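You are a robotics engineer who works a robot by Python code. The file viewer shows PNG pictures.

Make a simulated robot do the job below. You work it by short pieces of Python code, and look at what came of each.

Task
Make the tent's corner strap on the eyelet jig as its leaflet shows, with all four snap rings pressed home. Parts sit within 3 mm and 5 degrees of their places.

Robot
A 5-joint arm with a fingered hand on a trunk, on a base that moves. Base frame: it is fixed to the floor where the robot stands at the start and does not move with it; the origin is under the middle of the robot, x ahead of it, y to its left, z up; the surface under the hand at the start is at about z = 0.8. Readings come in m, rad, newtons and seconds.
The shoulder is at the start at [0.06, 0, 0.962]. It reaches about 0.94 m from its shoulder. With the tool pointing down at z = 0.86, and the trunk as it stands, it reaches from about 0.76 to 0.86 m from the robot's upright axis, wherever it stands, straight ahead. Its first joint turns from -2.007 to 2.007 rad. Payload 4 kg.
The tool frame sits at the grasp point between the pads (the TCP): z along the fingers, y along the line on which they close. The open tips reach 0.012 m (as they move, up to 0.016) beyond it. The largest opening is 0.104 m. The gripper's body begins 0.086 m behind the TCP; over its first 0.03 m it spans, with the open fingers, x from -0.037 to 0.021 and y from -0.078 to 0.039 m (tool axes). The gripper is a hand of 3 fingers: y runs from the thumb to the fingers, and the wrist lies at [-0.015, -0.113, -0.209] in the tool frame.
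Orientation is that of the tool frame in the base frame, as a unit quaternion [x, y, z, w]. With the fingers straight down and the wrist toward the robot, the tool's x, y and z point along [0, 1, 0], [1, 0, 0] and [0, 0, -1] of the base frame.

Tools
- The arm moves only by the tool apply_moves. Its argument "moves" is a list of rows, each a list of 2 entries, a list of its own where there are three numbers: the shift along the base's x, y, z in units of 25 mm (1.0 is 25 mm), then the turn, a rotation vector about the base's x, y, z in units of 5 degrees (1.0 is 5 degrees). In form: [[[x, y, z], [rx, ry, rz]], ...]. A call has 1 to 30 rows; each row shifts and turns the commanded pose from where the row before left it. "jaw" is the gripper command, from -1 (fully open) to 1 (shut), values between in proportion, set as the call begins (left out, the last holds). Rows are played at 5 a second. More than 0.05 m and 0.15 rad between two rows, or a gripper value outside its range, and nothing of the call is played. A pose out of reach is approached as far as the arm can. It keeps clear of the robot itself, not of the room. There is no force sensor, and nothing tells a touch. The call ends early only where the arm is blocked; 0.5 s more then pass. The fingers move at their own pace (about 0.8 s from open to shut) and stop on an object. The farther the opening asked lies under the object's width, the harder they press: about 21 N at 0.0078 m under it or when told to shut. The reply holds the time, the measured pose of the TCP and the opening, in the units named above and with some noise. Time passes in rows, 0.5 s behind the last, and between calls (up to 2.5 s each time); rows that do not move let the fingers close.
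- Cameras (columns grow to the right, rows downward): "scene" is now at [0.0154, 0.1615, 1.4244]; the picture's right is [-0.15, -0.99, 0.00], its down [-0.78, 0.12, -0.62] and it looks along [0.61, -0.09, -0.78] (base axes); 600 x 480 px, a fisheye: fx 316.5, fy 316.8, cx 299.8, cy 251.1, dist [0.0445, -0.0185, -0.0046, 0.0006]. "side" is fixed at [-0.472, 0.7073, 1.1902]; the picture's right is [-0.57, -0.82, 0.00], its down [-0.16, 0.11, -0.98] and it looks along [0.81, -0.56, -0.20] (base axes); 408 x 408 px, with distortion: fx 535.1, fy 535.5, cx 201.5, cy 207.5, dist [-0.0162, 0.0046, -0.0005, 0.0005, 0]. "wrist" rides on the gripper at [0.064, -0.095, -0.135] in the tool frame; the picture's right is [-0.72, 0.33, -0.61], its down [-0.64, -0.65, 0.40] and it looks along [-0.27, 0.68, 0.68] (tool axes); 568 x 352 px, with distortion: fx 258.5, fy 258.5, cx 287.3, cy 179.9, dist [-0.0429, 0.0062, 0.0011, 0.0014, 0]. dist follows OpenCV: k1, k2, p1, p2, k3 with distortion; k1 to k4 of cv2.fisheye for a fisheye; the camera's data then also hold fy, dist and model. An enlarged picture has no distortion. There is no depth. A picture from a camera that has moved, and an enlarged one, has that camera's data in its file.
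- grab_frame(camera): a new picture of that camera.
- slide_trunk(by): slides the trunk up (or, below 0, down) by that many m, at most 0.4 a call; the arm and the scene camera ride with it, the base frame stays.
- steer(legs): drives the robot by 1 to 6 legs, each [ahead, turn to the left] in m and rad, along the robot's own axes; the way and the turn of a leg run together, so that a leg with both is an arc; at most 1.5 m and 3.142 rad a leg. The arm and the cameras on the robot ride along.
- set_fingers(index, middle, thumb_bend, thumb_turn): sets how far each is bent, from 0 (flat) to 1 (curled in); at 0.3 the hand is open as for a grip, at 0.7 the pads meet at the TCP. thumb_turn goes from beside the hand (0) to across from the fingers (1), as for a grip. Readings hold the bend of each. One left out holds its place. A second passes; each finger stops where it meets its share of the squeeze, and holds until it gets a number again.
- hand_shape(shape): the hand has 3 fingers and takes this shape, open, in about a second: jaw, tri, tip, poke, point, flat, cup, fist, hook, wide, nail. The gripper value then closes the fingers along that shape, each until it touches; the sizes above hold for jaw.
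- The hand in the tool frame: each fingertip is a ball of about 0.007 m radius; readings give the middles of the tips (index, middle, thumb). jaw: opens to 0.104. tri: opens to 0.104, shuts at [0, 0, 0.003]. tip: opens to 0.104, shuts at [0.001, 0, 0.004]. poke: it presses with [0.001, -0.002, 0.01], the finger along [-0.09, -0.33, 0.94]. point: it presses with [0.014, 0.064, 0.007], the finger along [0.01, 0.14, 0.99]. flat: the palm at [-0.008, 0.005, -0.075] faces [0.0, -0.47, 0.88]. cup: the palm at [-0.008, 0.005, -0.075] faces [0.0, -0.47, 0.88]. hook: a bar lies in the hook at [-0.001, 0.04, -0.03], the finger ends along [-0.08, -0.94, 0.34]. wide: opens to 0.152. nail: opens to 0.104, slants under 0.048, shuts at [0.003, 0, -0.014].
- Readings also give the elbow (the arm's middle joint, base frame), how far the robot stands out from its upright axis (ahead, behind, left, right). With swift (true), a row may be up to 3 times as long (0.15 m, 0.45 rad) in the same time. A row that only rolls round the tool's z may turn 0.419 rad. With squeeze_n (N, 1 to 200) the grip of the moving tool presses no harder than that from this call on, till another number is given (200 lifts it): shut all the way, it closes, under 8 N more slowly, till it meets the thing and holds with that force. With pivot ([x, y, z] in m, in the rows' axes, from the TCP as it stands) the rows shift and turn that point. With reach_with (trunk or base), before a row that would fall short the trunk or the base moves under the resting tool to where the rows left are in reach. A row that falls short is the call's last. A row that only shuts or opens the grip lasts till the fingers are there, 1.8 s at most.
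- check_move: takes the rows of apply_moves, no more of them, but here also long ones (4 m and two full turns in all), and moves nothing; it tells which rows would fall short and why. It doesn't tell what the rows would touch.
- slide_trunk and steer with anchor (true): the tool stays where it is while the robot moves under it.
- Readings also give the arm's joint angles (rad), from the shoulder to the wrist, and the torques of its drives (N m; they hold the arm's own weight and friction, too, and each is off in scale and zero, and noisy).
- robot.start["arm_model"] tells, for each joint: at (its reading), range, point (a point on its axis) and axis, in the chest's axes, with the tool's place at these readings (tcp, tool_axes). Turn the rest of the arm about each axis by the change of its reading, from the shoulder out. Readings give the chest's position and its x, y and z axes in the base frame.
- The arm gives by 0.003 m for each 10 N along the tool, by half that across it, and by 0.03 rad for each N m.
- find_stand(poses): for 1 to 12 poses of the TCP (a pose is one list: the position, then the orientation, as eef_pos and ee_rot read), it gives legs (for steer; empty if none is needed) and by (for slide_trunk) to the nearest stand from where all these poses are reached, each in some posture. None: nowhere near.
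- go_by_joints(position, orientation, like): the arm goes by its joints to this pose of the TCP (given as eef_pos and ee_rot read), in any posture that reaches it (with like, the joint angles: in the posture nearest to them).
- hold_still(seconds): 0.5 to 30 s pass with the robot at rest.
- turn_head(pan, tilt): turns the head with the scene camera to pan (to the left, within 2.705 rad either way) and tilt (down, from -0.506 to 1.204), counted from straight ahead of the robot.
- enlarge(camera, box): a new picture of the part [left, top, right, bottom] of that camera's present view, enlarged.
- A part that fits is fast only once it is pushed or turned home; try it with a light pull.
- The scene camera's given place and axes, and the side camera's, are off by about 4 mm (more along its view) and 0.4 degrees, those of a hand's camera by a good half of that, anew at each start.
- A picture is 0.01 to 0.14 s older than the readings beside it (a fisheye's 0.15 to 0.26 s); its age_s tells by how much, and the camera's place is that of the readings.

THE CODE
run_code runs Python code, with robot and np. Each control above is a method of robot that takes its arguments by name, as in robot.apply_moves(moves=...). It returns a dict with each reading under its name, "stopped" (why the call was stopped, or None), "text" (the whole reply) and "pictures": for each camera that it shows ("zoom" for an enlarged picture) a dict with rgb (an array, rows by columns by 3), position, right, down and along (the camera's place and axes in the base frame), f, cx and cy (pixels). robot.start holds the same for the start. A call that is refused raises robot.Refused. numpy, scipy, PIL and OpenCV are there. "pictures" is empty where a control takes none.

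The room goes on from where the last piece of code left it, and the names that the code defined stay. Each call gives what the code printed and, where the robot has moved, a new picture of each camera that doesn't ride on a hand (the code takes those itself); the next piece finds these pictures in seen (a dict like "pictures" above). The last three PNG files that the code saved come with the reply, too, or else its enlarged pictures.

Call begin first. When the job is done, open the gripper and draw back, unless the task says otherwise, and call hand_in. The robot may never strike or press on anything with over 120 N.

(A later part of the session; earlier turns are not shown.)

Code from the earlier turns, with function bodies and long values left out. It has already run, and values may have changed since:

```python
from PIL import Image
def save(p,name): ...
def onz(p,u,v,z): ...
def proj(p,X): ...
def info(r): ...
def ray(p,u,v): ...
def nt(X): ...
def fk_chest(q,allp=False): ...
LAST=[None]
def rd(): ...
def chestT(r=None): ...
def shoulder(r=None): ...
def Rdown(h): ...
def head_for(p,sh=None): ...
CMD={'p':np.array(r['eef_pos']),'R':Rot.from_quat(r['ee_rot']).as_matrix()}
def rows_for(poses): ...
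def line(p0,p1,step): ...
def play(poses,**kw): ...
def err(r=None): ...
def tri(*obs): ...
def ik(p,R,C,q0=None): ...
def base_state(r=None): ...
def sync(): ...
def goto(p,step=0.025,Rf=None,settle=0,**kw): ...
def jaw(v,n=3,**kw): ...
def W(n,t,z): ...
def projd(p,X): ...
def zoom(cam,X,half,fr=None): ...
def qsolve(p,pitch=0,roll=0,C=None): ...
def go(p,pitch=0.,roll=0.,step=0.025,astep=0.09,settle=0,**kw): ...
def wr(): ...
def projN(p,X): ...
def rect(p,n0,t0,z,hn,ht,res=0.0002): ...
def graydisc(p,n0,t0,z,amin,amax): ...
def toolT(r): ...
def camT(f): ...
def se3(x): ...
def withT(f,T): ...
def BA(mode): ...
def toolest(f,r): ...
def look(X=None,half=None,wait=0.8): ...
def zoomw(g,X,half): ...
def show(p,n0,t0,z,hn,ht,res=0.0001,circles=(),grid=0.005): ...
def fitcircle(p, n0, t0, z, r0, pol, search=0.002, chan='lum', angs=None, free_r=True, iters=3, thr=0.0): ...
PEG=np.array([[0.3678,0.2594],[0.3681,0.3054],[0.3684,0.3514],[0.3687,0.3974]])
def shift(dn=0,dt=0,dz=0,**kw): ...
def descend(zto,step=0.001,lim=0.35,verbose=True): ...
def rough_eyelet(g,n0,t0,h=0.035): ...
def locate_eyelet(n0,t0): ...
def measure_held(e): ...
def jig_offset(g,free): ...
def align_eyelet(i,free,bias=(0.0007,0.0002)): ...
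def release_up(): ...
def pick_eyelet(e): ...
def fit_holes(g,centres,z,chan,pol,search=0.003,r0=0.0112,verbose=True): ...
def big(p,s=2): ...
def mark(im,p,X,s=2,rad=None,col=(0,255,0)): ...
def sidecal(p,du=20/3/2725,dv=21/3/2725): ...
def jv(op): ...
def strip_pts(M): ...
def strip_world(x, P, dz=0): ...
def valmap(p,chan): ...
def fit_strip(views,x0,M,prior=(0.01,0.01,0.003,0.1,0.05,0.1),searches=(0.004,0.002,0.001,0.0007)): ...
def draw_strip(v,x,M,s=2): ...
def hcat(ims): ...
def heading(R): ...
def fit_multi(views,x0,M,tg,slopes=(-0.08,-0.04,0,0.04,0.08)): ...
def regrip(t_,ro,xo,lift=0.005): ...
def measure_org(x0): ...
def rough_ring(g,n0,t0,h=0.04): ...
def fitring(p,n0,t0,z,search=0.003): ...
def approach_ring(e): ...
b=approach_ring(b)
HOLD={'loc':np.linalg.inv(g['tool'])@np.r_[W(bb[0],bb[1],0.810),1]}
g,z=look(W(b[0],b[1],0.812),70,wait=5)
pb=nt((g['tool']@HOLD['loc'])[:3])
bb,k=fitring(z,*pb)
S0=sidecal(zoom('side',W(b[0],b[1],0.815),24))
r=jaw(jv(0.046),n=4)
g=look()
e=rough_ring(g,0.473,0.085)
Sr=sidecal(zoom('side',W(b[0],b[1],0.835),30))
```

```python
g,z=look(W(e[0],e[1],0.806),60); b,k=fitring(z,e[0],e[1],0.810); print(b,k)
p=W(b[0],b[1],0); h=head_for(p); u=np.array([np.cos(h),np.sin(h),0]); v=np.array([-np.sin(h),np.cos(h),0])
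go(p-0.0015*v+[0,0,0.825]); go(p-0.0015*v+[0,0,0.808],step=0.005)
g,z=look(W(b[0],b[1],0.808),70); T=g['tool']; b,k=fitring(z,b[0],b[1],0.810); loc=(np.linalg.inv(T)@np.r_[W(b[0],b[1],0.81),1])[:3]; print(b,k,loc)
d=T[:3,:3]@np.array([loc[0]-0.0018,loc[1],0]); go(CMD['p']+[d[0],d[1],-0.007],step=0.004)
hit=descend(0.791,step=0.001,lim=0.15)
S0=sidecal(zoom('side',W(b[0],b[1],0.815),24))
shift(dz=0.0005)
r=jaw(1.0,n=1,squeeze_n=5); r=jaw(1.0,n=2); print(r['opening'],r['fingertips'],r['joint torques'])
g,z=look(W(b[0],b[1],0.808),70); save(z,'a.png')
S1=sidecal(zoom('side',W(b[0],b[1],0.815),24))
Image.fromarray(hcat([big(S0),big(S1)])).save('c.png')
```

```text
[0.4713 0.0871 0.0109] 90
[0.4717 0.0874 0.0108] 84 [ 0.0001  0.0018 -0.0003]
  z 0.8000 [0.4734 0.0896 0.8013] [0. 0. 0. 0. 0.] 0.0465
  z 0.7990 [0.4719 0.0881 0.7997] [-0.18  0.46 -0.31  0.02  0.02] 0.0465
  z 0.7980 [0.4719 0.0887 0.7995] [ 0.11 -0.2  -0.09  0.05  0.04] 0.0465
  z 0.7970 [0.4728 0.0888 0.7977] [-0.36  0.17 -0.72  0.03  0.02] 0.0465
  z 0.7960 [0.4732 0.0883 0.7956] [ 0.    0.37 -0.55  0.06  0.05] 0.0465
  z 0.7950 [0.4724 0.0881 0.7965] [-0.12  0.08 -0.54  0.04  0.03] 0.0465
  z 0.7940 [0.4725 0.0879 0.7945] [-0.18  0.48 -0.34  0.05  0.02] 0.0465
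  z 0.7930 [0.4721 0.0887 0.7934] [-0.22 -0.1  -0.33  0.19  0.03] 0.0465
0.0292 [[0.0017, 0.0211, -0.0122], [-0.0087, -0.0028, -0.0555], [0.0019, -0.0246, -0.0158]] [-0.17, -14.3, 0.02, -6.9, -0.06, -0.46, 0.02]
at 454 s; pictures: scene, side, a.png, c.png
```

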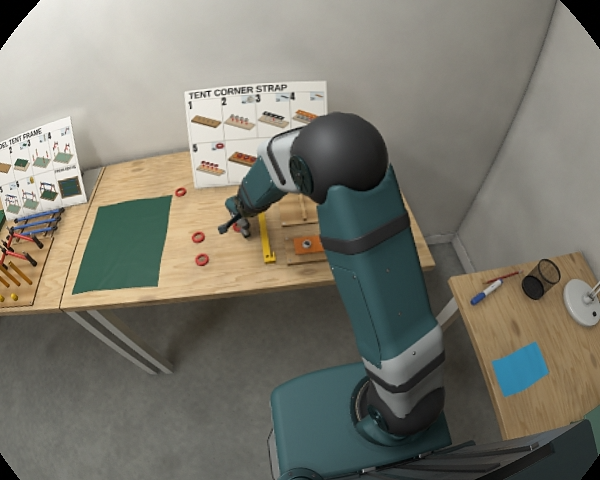

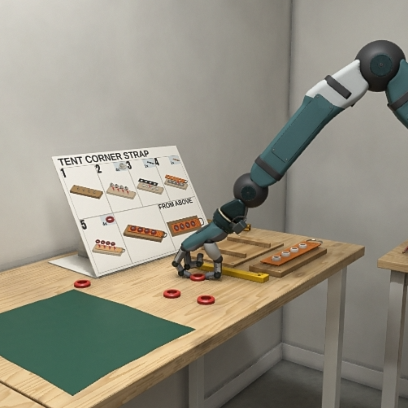

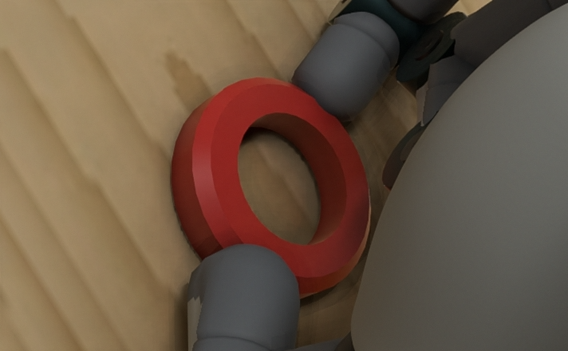

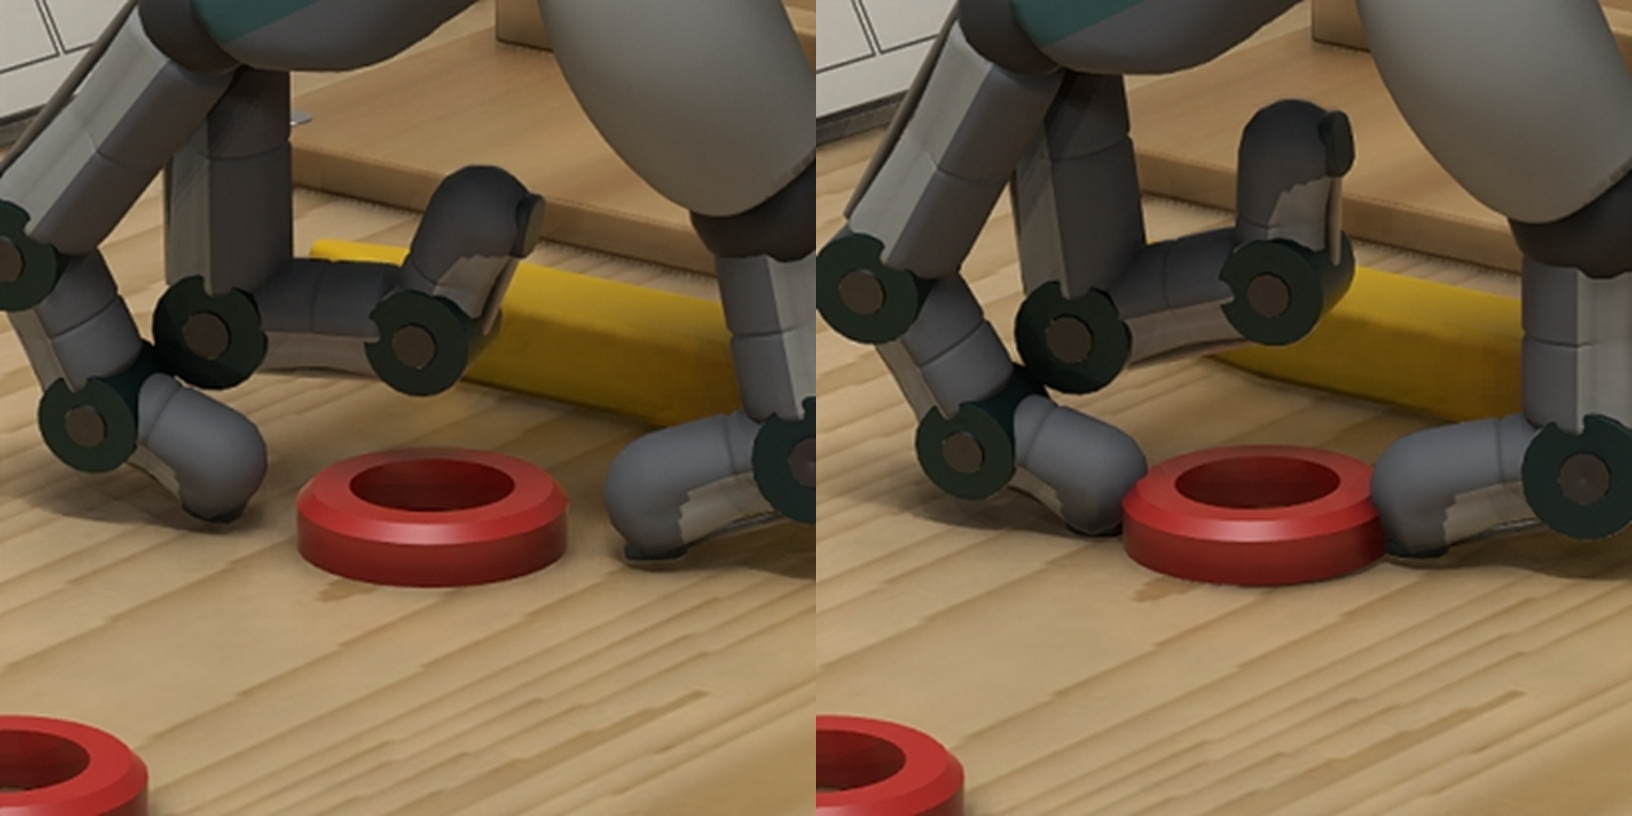

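```python
g,z=look(W(b[0],b[1],0.808),70); bb,k=fitring(z,b[0],b[1],0.810); print(bb,k,nt(g['tool'][:3,3]))
HOLD={'loc':np.linalg.inv(g['tool'])@np.r_[W(bb[0],bb[1],0.810),1]}; print(HOLD)
shift(dz=0.005,step=0.003); ims=[]
for w_ in (0.5,3,4,5):
    g,z=look(W(b[0],b[1],0.812),70,wait=w_); pb=nt((g['tool']@HOLD['loc'])[:3]); bb,k=fitring(z,*pb); print(g['r']['clock'],pb,bb,k,g['r']['opening'],g['r']['fingertips'])
    ims.append(zoom('side',W(b[0],b[1],0.815),24)['rgb'])
Image.fromarray(hcat(ims)).save('c.png'); save(z,'a.png')
```

```text
[0.471  0.0882 0.0107] 70 [0.4725 0.0897 0.7937]
{'loc': array([ 0.0019, -0.0007, -0.0163,  1.    ])}
456.4 [0.471  0.0879 0.8154] [0.4709 0.0878 0.0107] 70 0.0291 [[0.0017, 0.0211, -0.0122], [-0.0101, -0.0034, -0.0565], [0.0019, -0.0246, -0.0158]]
459.4 [0.471  0.0879 0.8154] [0.4706 0.0883 0.0109] 69 0.0304 [[0.0019, 0.0209, -0.0137], [-0.0101, -0.0034, -0.0565], [0.0032, -0.0254, -0.0159]]
463.4 [0.471  0.0879 0.8154] [0.4706 0.0883 0.0109] 69 0.0304 [[0.0019, 0.0209, -0.0137], [-0.0101, -0.0034, -0.0565], [0.0032, -0.0254, -0.0159]]
468.4 [0.471  0.0879 0.8154] [0.4706 0.0883 0.0109] 69 0.0304 [[0.0019, 0.0209, -0.0137], [-0.0101, -0.0034, -0.0565], [0.0032, -0.0254, -0.0159]]
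at 468 s; pictures: scene, side, c.png, a.png
```

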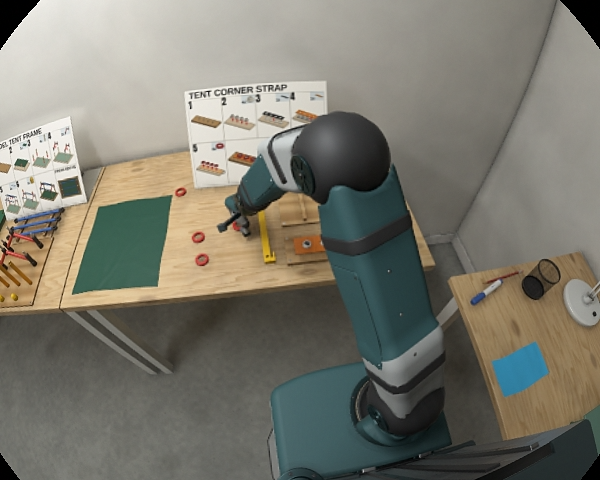

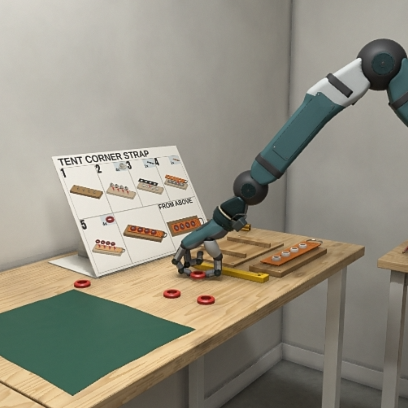

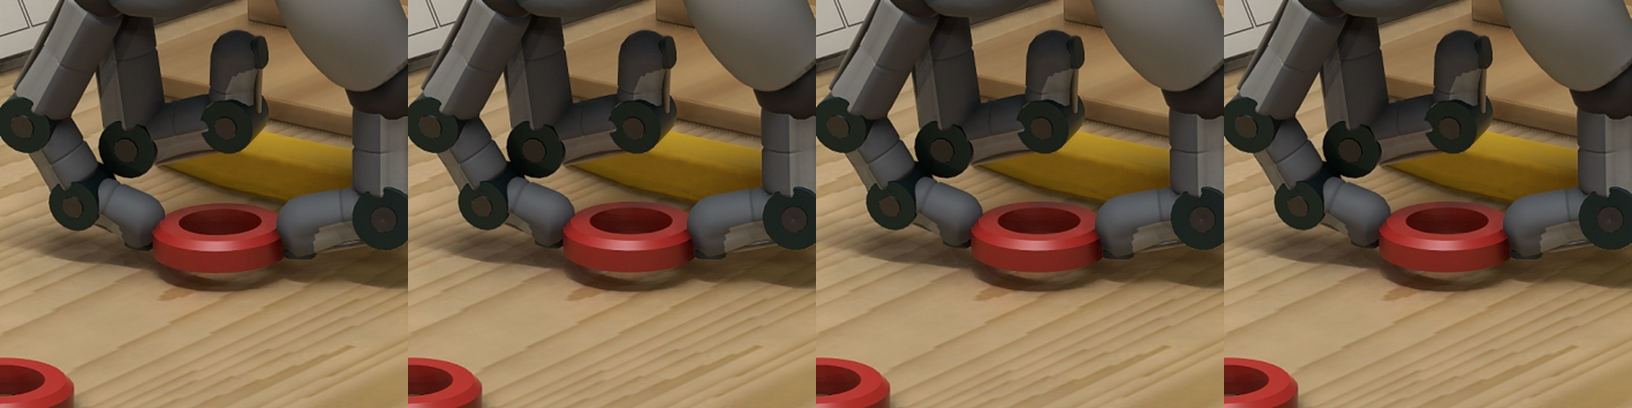

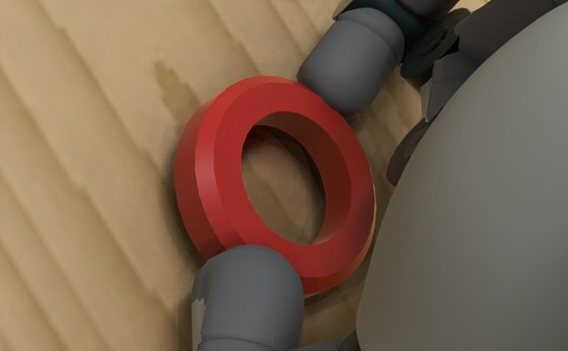

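```python
shift(dz=0.06,step=0.008); go(W(0.385,0.385,0.862),step=0.015)
ZB=0.829
def barrels(g,idx,ref=None,zoomed=True):
    out={}
    for i in idx:
        c=PEG[i] if ref is None else ref[i]
        v=zoomw(g,W(*c,ZB),50) if zoomed else g
        try: x,k=fitcircle(v,c[0],c[1],ZB,0.00705,+1,search=0.002)
        except Exception: continue
        print('   barrel',i,x,k)
        if k>55 and abs(x[2]-0.00705)<0.0003: out[i]=x[:2]
    return out
g=look(); save(g,'a.png'); print(g['r']['opening']); B1=barrels(g,range(4)); print(jig_offset(g,[]))
go(W(0.385,0.36,0.885),step=0.015); g=look(); save(g,'b.png'); B2=barrels(g,range(4)); print(jig_offset(g,[]))
```

```text
0.0304
   barrel 0 [0.3685 0.2587 0.0072] 85
   barrel 1 [0.3687 0.3053 0.0072] 90
   barrel 2 [0.3691 0.3518 0.0072] 81
   barrel 3 [0.3694 0.3981 0.007 ] 39
    s3 [-0.5266 -0.2189]
[-0.0005 -0.0002]
   barrel 0 [0.3682 0.259  0.0072] 90
   barrel 1 [0.3684 0.3053 0.0072] 90
   barrel 2 [0.3689 0.3516 0.0072] 82
   barrel 3 [0.3703 0.3969 0.0068] 36
[0. 0.]
at 478 s; pictures: scene, side, a.png, b.png
```

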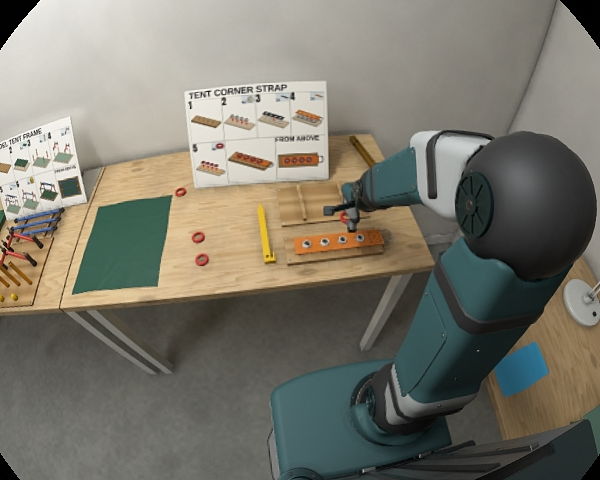

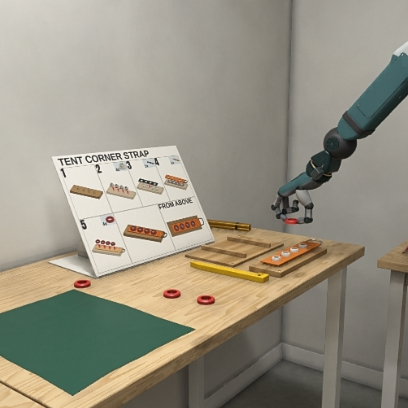

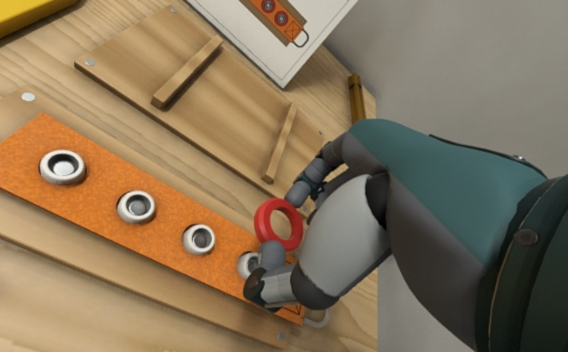

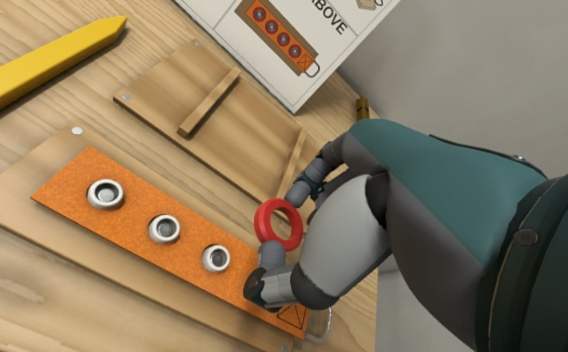

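```python
ZB=0.830
BAR=np.array([[0.3681,0.2593],[0.3684,0.3053],[0.3687,0.3514],[0.3690,0.3974]])
def bar_offset(g,free):
    ds=[]
    for i,c in barrels(g,free,BAR).items(): ds.append(c-BAR[i])
    if not ds: return jig_offset(g,[])
    return np.mean(ds,0)
def align_ring(i,free,bias=(0,0),iters=3):
    for it in range(iters):
        g,z=look(W(*BAR[i],0.838),70); T=g['tool']; pb=nt((T@HOLD['loc'])[:3])
        b,k=fitring(z,*pb)
        d=BAR[i]+bar_offset(g,free)+np.array(bias)-b[:2]
        print('pred',pb,'bore',b,k,'d',d*1000,'open',g['r']['opening'])
        if k<45: raise RuntimeError('no bore')
        if np.abs(d).max()<0.0005 or it==iters-1: break
        shift(d[0],d[1],0.002); shift(dz=-0.002)
    return z
def over(i,zt):
    p=W(*BAR[i],zt); R=qsolve(p)[1]; o=R@np.array([HOLD['loc'][0],HOLD['loc'][1],0]); return p-o
go(over(3,0.86)); go(over(3,0.827),step=0.008)
z=align_ring(3,[1,2]); save(z,'a.png'); Image.fromarray(big(zoom('side',W(*BAR[3],0.832),24))).save('b.png')
```

```text
barrel 1 [0.3687 0.3056 0.0072] 84
   barrel 2 [0.3691 0.3518 0.0072] 86
pred [0.366  0.3967 0.8455] bore [0.3656 0.3969 0.0109] 72 d [3.7396 0.839 ] open 0.0304
   barrel 1 [0.3687 0.3054 0.0072] 84
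   barrel 2 [0.3692 0.3517 0.0072] 86
pred [0.3701 0.3969 0.8452] bore [0.3696 0.3971 0.0108] 75 d [-0.1921  0.4767] open 0.0304
at 482 s; pictures: scene, side, a.png, b.png
```

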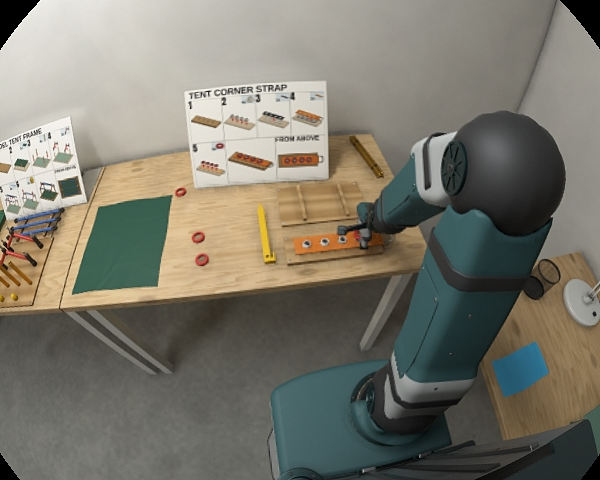

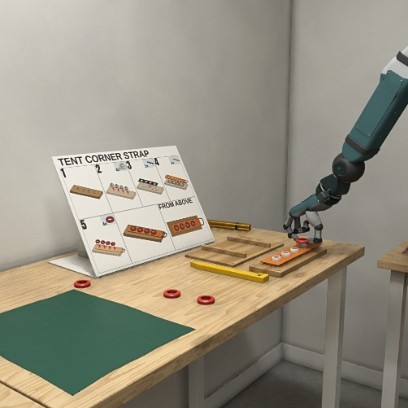

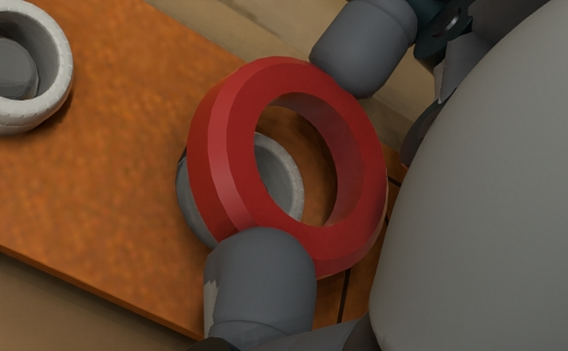

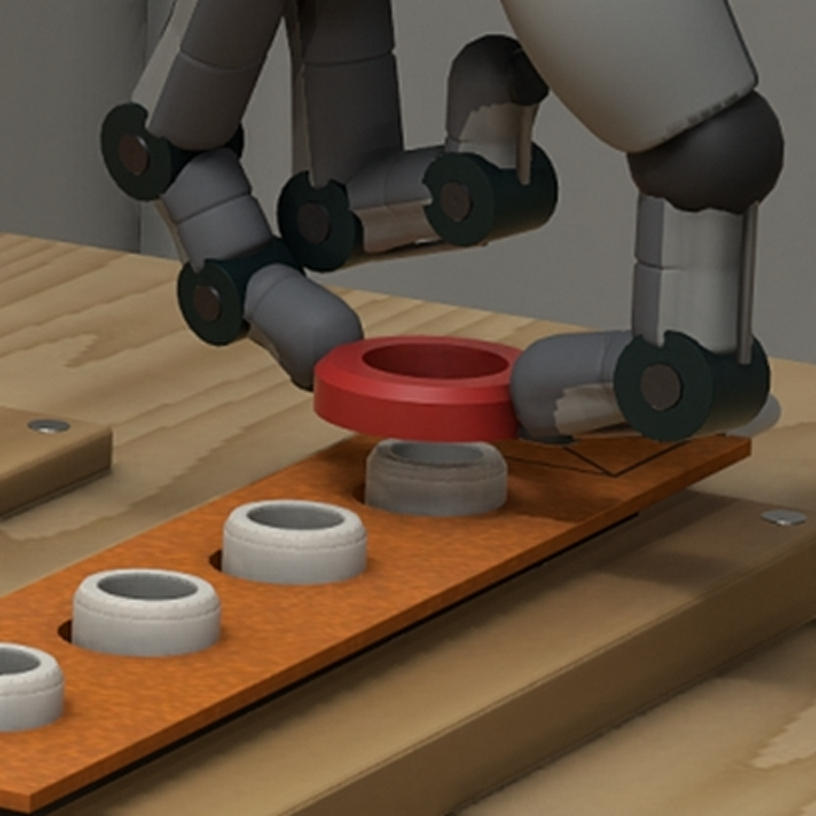

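```python
print(CMD['p'][2]); shift(dt=0.0003,dz=-0.003)
hit=descend(0.811,step=0.001,lim=0.3)
g,z=look(W(*BAR[3],0.83),70); save(z,'a.png'); print(hit,nt((g['tool']@HOLD['loc'])[:3]),g['r']['joint torques'])
Image.fromarray(big(zoom('side',W(*BAR[3],0.832),24))).save('b.png')
```

```text
0.8270002012769637
  z 0.8230 [0.3698 0.4011 0.8264] [0. 0. 0. 0. 0.] 0.0304
  z 0.8220 [0.3701 0.4004 0.8236] [-0.42  0.7  -0.04 -0.02  0.02] 0.0304
  z 0.8210 [0.3709 0.3999 0.8233] [-0.36  0.42  0.25 -0.02  0.03] 0.0304
  z 0.8200 [0.3704 0.3995 0.8225] [-0.42  0.8   0.12 -0.02  0.03] 0.0304
  z 0.8190 [0.3707 0.4004 0.8194] [-0.63 -0.08  0.01  0.06  0.03] 0.0304
  z 0.8180 [0.3711 0.3989 0.82  ] [-0.09  0.27  0.   -0.04  0.02] 0.0304
  z 0.8170 [0.3709 0.3989 0.8183] [-0.28  0.35  0.12 -0.03  0.04] 0.0304
  z 0.8160 [0.3708 0.3988 0.8184] [-0.14 -0.22 -0.04  0.02 -0.01] 0.0304
  z 0.8150 [0.3707 0.4002 0.8165] [-0.58 -0.3  -0.25  0.05  0.01] 0.0304
  z 0.8140 [0.3708 0.3993 0.8148] [-0.08  0.15  0.41  0.   -0.05] 0.0304
  z 0.8130 [0.3708 0.3993 0.8146] [-0.58  1.24  1.07  0.22  0.03] 0.0305
  z 0.8120 [0.3707 0.3992 0.8146] [-0.47  1.1   1.37  0.29 -0.03] 0.0305
  z 0.8110 [0.3694 0.3987 0.8152] [-0.46  1.63  1.68  0.55 -0.03] 0.0307
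True [0.3696 0.3974 0.8312] [-0.36, -7.74, -0.11, -4.21, -0.11, -0.12, -0.01]
at 490 s; pictures: scene, side, a.png, b.png
```

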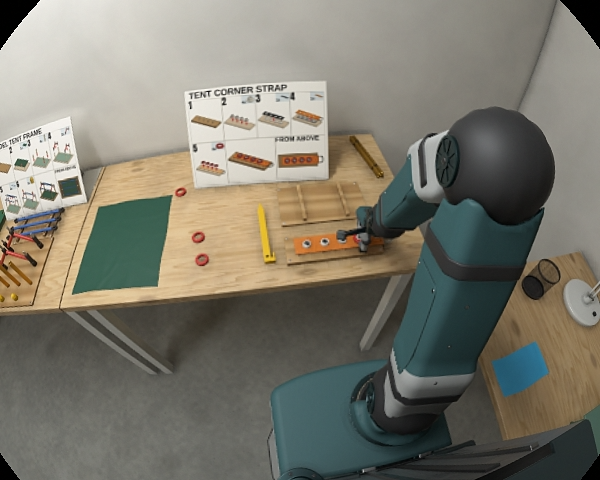

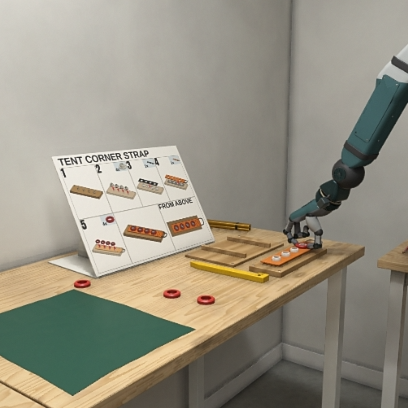

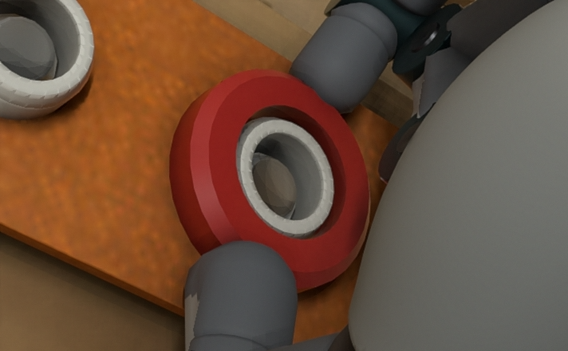

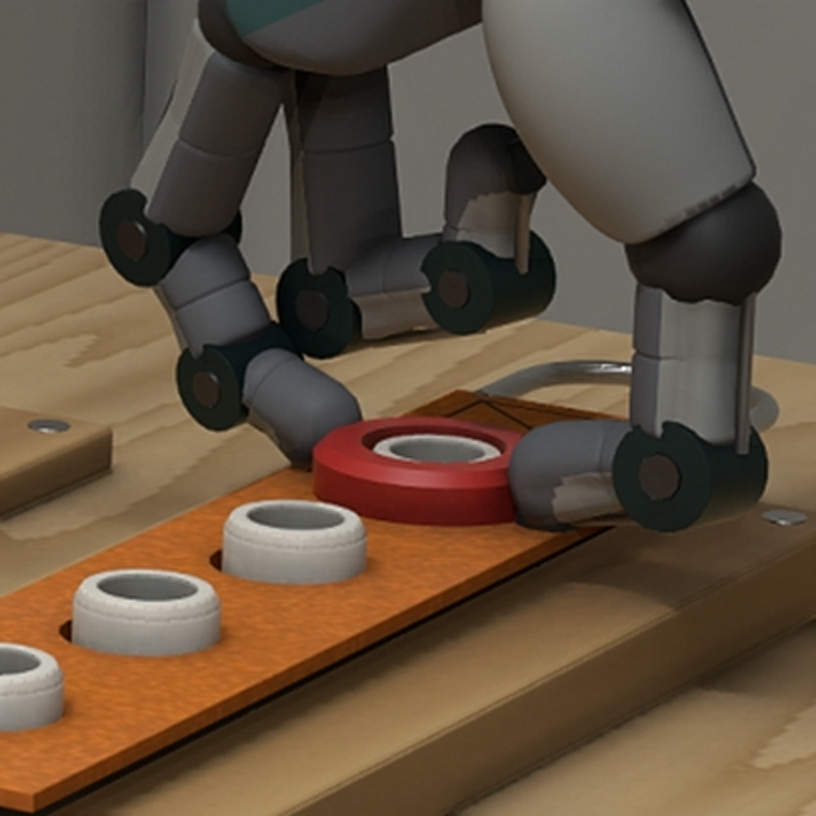

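```python
shift(dz=0.0025); r=jaw(jv(0.044),n=4); print(r['opening'])
shift(dz=0.02,step=0.006); shift(dz=0.02)
SREF=zoom('side',W(*BAR[3],0.832),24)
g,z=look(W(*BAR[3],0.83),60); save(z,'a.png')
Image.fromarray(big(SREF,3)).save('b.png')
```

```text
0.0468
at 495 s; pictures: scene, side, a.png, b.png
```

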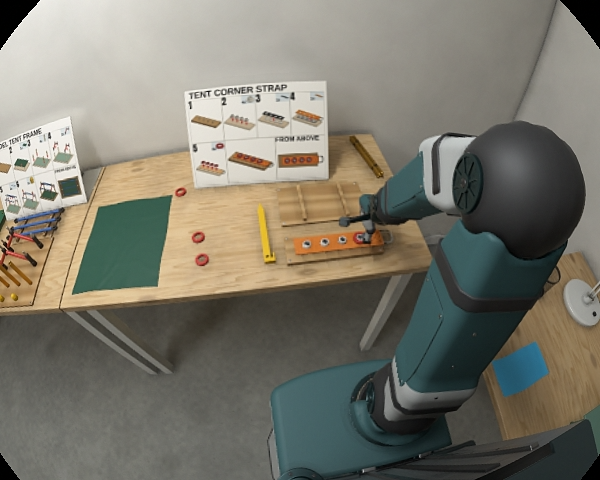

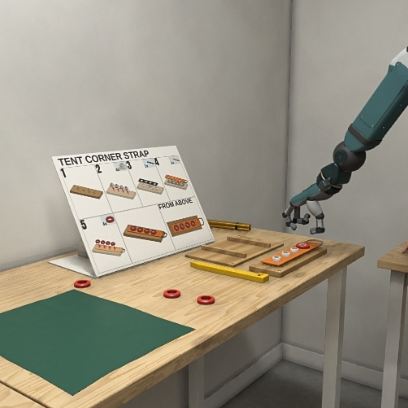

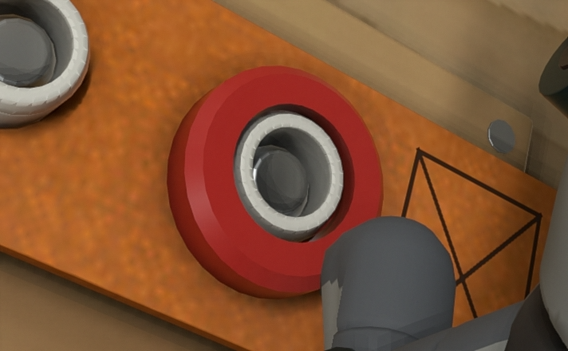

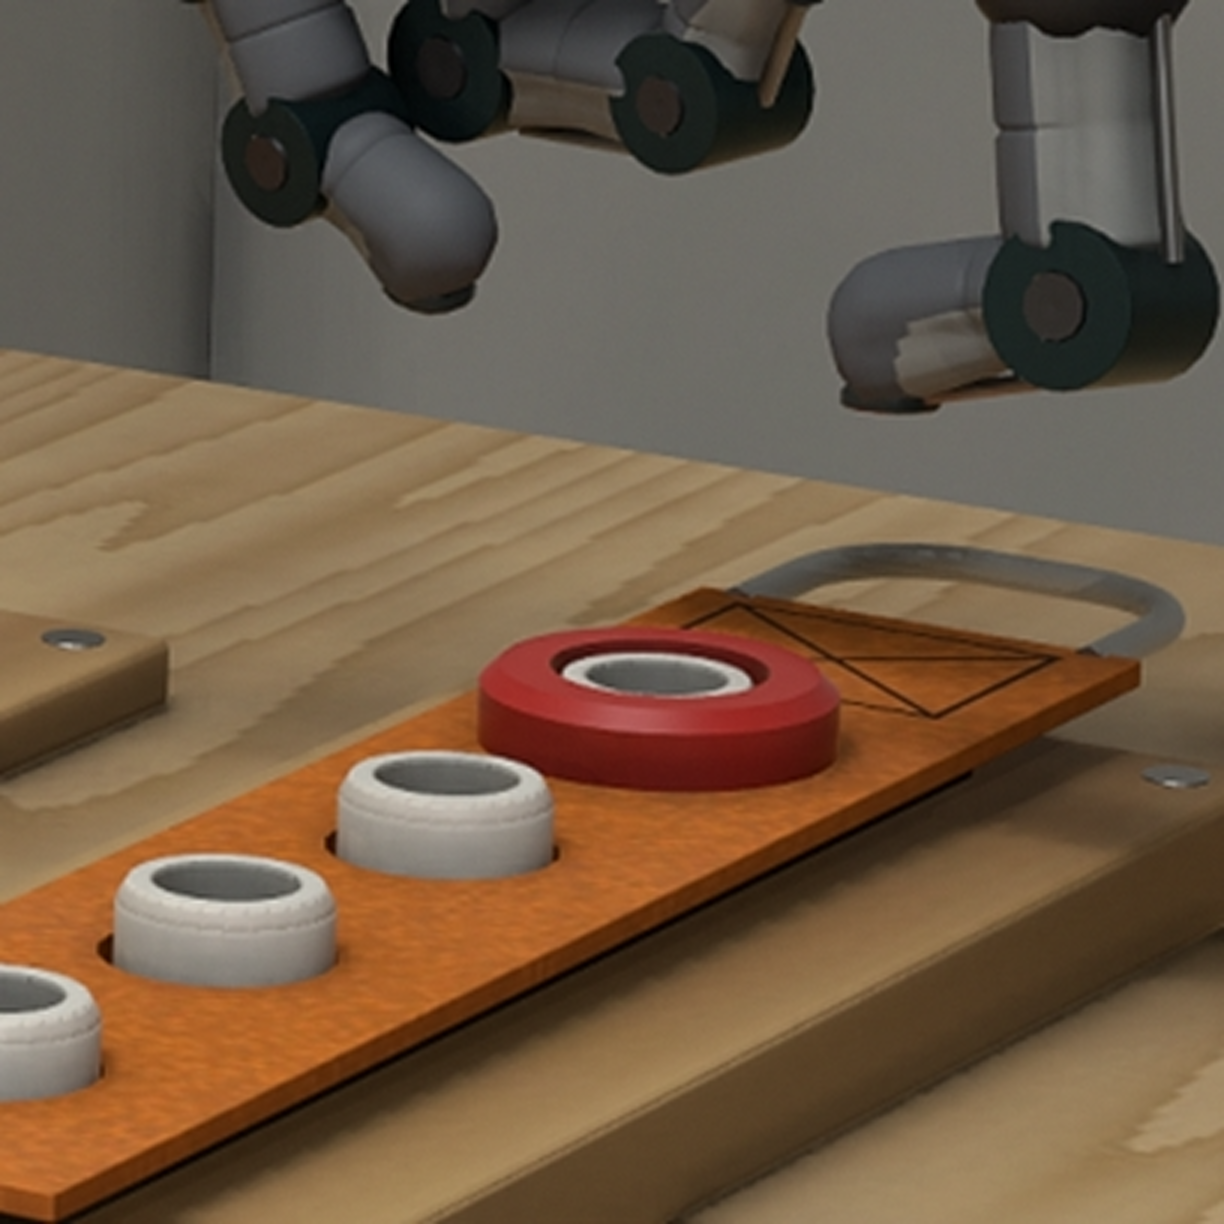

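```python
def pick_ring(n0,t0):
    jaw(jv(0.046),n=1)
    go(W(n0,t0,0.865)); g=look(); e=rough_ring(g,n0,t0); print('rough',e)
    go(W(e[0],e[1],0.83))
    g,z=look(W(e[0],e[1],0.806),60); b,k=fitring(z,e[0],e[1],0.810,search=0.004); print(b,k); assert k>40
    p=W(b[0],b[1],0); h=head_for(p); v=np.array([-np.sin(h),np.cos(h),0])
    go(p-0.0018*v+[0,0,0.807],step=0.006)
    g,z=look(W(b[0],b[1],0.808),70); T=g['tool']; b,k=fitring(z,b[0],b[1],0.810); loc=(np.linalg.inv(T)@np.r_[W(b[0],b[1],0.81),1])[:3]; print(b,k,loc); assert k>50
    d=T[:3,:3]@np.array([loc[0]-0.0018,loc[1]+0.0005,0]); go(CMD['p']+[d[0],d[1],0.799-T[2,3]],step=0.004)
    hit=descend(CMD['p'][2]-0.009,step=0.001,lim=0.15); assert hit
    shift(dz=0.0005)
    r=jaw(1.0,n=1,squeeze_n=5); r=jaw(1.0,n=2); print(r['opening'],r['fingertips'])
    g,z=look(W(b[0],b[1],0.808),70); bb,k=fitring(z,b[0],b[1],0.810); print(bb,k,nt(g['tool'][:3,3]))
    HOLD['loc']=np.linalg.inv(g['tool'])@np.r_[W(bb[0],bb[1],0.810),1]; print(HOLD)
    S0=zoom('side',W(b[0],b[1],0.815),26)['rgb']
    shift(dz=0.005,step=0.003)
    g,z=look(W(b[0],b[1],0.812),70,wait=2); pb=nt((g['tool']@HOLD['loc'])[:3]); bb,k=fitring(z,*pb); print(pb,bb,k,g['r']['opening'])
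    Image.fromarray(hcat([S0,zoom('side',W(b[0],b[1],0.815),26)['rgb'],z['rgb']])).save('a.png')
    return k>50 and np.abs(bb[:2]-pb[:2]).max()<0.0012
shift(dz=0.012)
ok=pick_ring(0.375,-0.012); print(ok)
```

```text
rough [ 0.372  -0.0122]
[ 0.3744 -0.0123  0.0109] 82
[ 0.3746 -0.0124  0.0109] 81 [0.0003 0.0023 0.0007]
  z 0.7943 [ 0.3765 -0.0117  0.798 ] [0. 0. 0. 0. 0.] 0.0466
  z 0.7933 [ 0.3773 -0.0119  0.796 ] [ 0.17  0.04 -0.11 -0.01  0.  ] 0.0466
  z 0.7923 [ 0.3768 -0.0115  0.7937] [ 0.44 -0.32 -0.31  0.02 -0.02] 0.0466
  z 0.7913 [ 0.3778 -0.0121  0.7927] [0.01 0.06 0.06 0.14 0.03] 0.0466
  z 0.7903 [ 0.3778 -0.0123  0.7925] [0.12 1.24 0.36 0.19 0.01] 0.0466
0.0316 [[0.0022, 0.022, -0.0137], [-0.0089, -0.0032, -0.0533], [0.002, -0.0236, -0.0153]]
[ 0.3743 -0.015   0.0109] 70 [ 0.3765 -0.0123  0.7935]
{'loc': array([ 0.0036, -0.0001, -0.0165,  1.    ])}
[ 0.3746 -0.0138  0.8145] [ 0.3745 -0.0139  0.0108] 69 0.0314
True
at 513 s; pictures: scene, side, a.png
```

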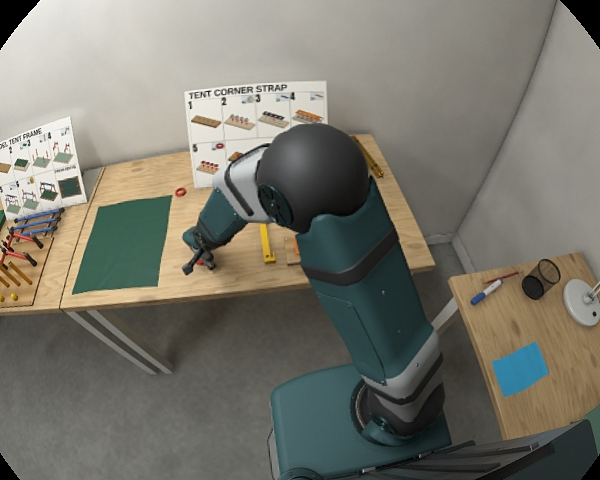

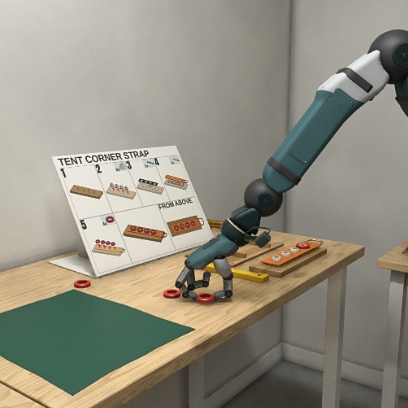

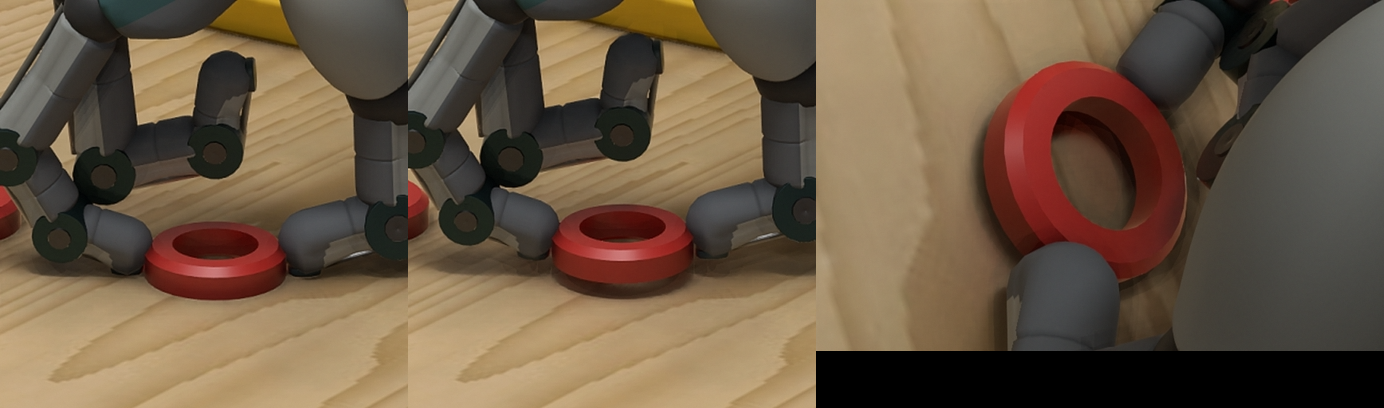

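```python
def creep(w_=5):
    pb=nt((LASTG[0]['tool']@HOLD['loc'])[:3]) if LASTG[0] else None
    c=nt(CMD['p']); g,z=look(W(c[0],c[1],c[2]+0.014),70,wait=w_); pb=nt((g['tool']@HOLD['loc'])[:3]); bb,k=fitring(z,*pb); print('creep',(bb[:2]-pb[:2])*1000,k,g['r']['opening'])
    return k>50 and np.abs(bb[:2]-pb[:2]).max()<0.001
LASTG=[None]
assert creep()
shift(dz=0.055,step=0.008); go(over(2,0.855),step=0.018); go(over(2,0.826),step=0.008)
z=align_ring(2,[0,1]); save(z,'a.png'); Image.fromarray(big(zoom('side',W(*BAR[2],0.832),24))).save('b.png')
```

```text
creep [-0.0726 -0.0324] 69 0.0314
   barrel 0 [0.3683 0.2589 0.0072] 82
   barrel 1 [0.3686 0.3051 0.0072] 81
pred [0.3673 0.3505 0.8454] bore [0.3673 0.3504 0.0108] 73 d [1.6038 0.7422] open 0.0313
   barrel 0 [0.3684 0.2597 0.0071] 82
   barrel 1 [0.3687 0.3059 0.0072] 81
pred [0.3692 0.3516 0.8455] bore [0.3692 0.3514 0.0108] 85 d [-0.2309  0.4584] open 0.0313
at 529 s; pictures: scene, side, a.png, b.png
```

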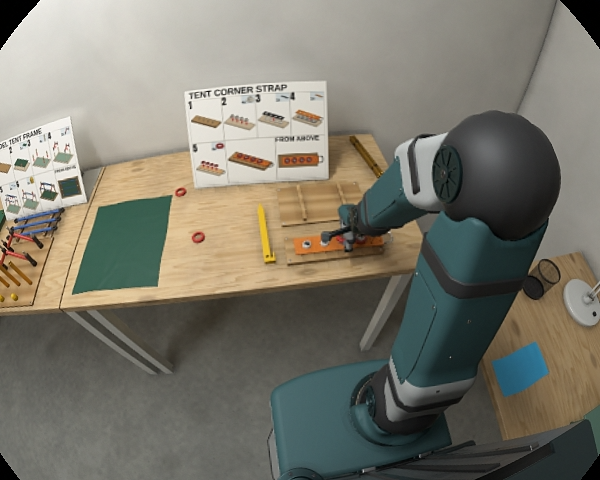

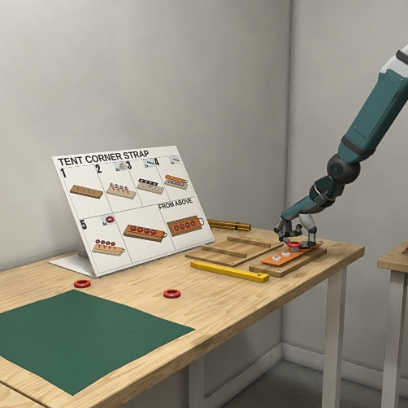

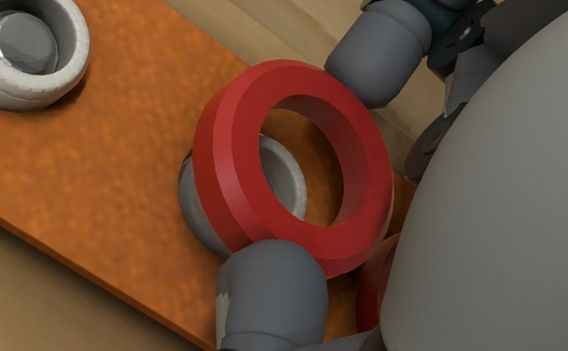

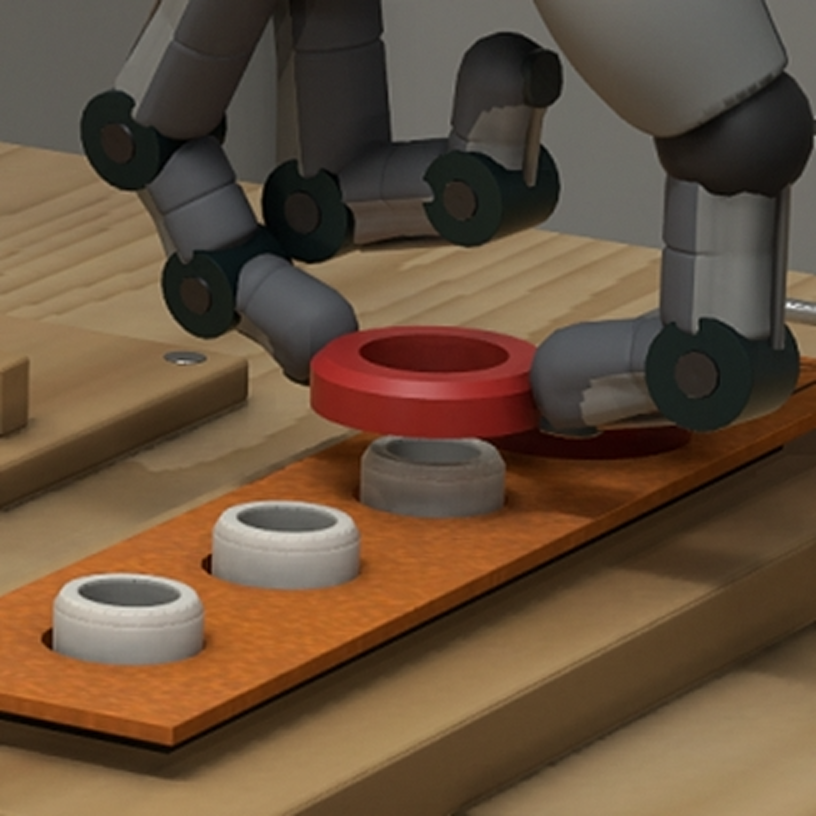

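```python
def lower_ring(i):
    shift(dz=-0.003)
    hit=descend(CMD['p'][2]-0.016,step=0.0012,lim=0.3)
    g=look(); top=nt((g['tool']@HOLD['loc'])[:3]); print(hit,'ring top',top)
    S0=zoom('side',W(*BAR[i],0.832),24)
    if top[2]>0.8345:
        Image.fromarray(big(S0)).save('b.png'); raise RuntimeError('ring high')
    shift(dz=0.0015); r=jaw(jv(0.044),n=4)
    shift(dz=0.02,step=0.006); shift(dz=0.025)
    S1=zoom('side',W(*BAR[i],0.832),24)
    Image.fromarray(hcat([big(S0),big(S1)])).save('b.png')
lower_ring(2)
ok=pick_ring(0.450,-0.027); print(ok)
```

```text
z 0.8218 [0.3686 0.3537 0.8244] [0. 0. 0. 0. 0.] 0.0313
  z 0.8206 [0.3681 0.3547 0.8241] [ 0.09 -0.26 -0.29  0.04 -0.03] 0.0313
  z 0.8194 [0.3695 0.3549 0.8227] [ 0.08 -0.03  0.44  0.06 -0.02] 0.0313
  z 0.8182 [0.3696 0.3552 0.821 ] [0.04 0.16 0.11 0.04 0.01] 0.0313
  z 0.8170 [0.3701 0.3564 0.8193] [ 0.13 -0.12 -0.21  0.03  0.  ] 0.0313
  z 0.8158 [0.3678 0.3547 0.8186] [ 0.08  0.27 -0.07 -0.04 -0.03] 0.0313
  z 0.8146 [0.3679 0.3548 0.8185] [ 0.31 -0.1  -0.04  0.03 -0.01] 0.0313
  z 0.8134 [0.3683 0.3545 0.8172] [-0.1   0.27  0.06  0.01 -0.01] 0.0313
  z 0.8122 [0.3689 0.3545 0.8172] [-0.12 -0.19  0.63  0.24  0.  ] 0.0314
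  z 0.8110 [0.3688 0.3544 0.8169] [ 0.    0.29  1.08  0.44 -0.05] 0.0317
True ring top [0.3685 0.3507 0.8323]
rough [ 0.45   -0.0268]
[ 0.4499 -0.0264  0.0109] 78
[ 0.4493 -0.0262  0.0108] 87 [ 0.0006  0.0006 -0.0007]
  z 0.7957 [ 0.4505 -0.026   0.7991] [0. 0. 0. 0. 0.] 0.0463
  z 0.7947 [ 0.4512 -0.0254  0.7977] [ 1.11 -0.96  0.08 -0.01 -0.02] 0.0463
  z 0.7937 [ 0.4495 -0.0253  0.797 ] [ 0.53 -0.47  0.28  0.   -0.07] 0.0463
  z 0.7927 [ 0.4504 -0.0262  0.7958] [-0.18 -0.48 -0.17  0.05 -0.04] 0.0463
  z 0.7917 [ 0.4504 -0.0262  0.7958] [ 0.09  0.03 -0.03  0.12 -0.02] 0.0463
  z 0.7907 [ 0.4498 -0.0268  0.7935] [ 0.3  -0.29  0.05  0.04 -0.02] 0.0463
  z 0.7897 [ 0.4502 -0.0253  0.793 ] [ 1.25 -0.43  1.08  0.32 -0.15] 0.0461
0.0294 [[0.0024, 0.0214, -0.0138], [-0.0087, -0.0027, -0.054], [0.0017, -0.0242, -0.0151]]
[ 0.4495 -0.0266  0.0108] 71 [ 0.4513 -0.0252  0.794 ]
{'loc': array([ 0.0022, -0.0007, -0.016 ,  1.    ])}
[ 0.4495 -0.027   0.8139] [ 0.4495 -0.0271  0.0108] 69 0.029
True
at 558 s; pictures: scene, side, b.png, a.png
```

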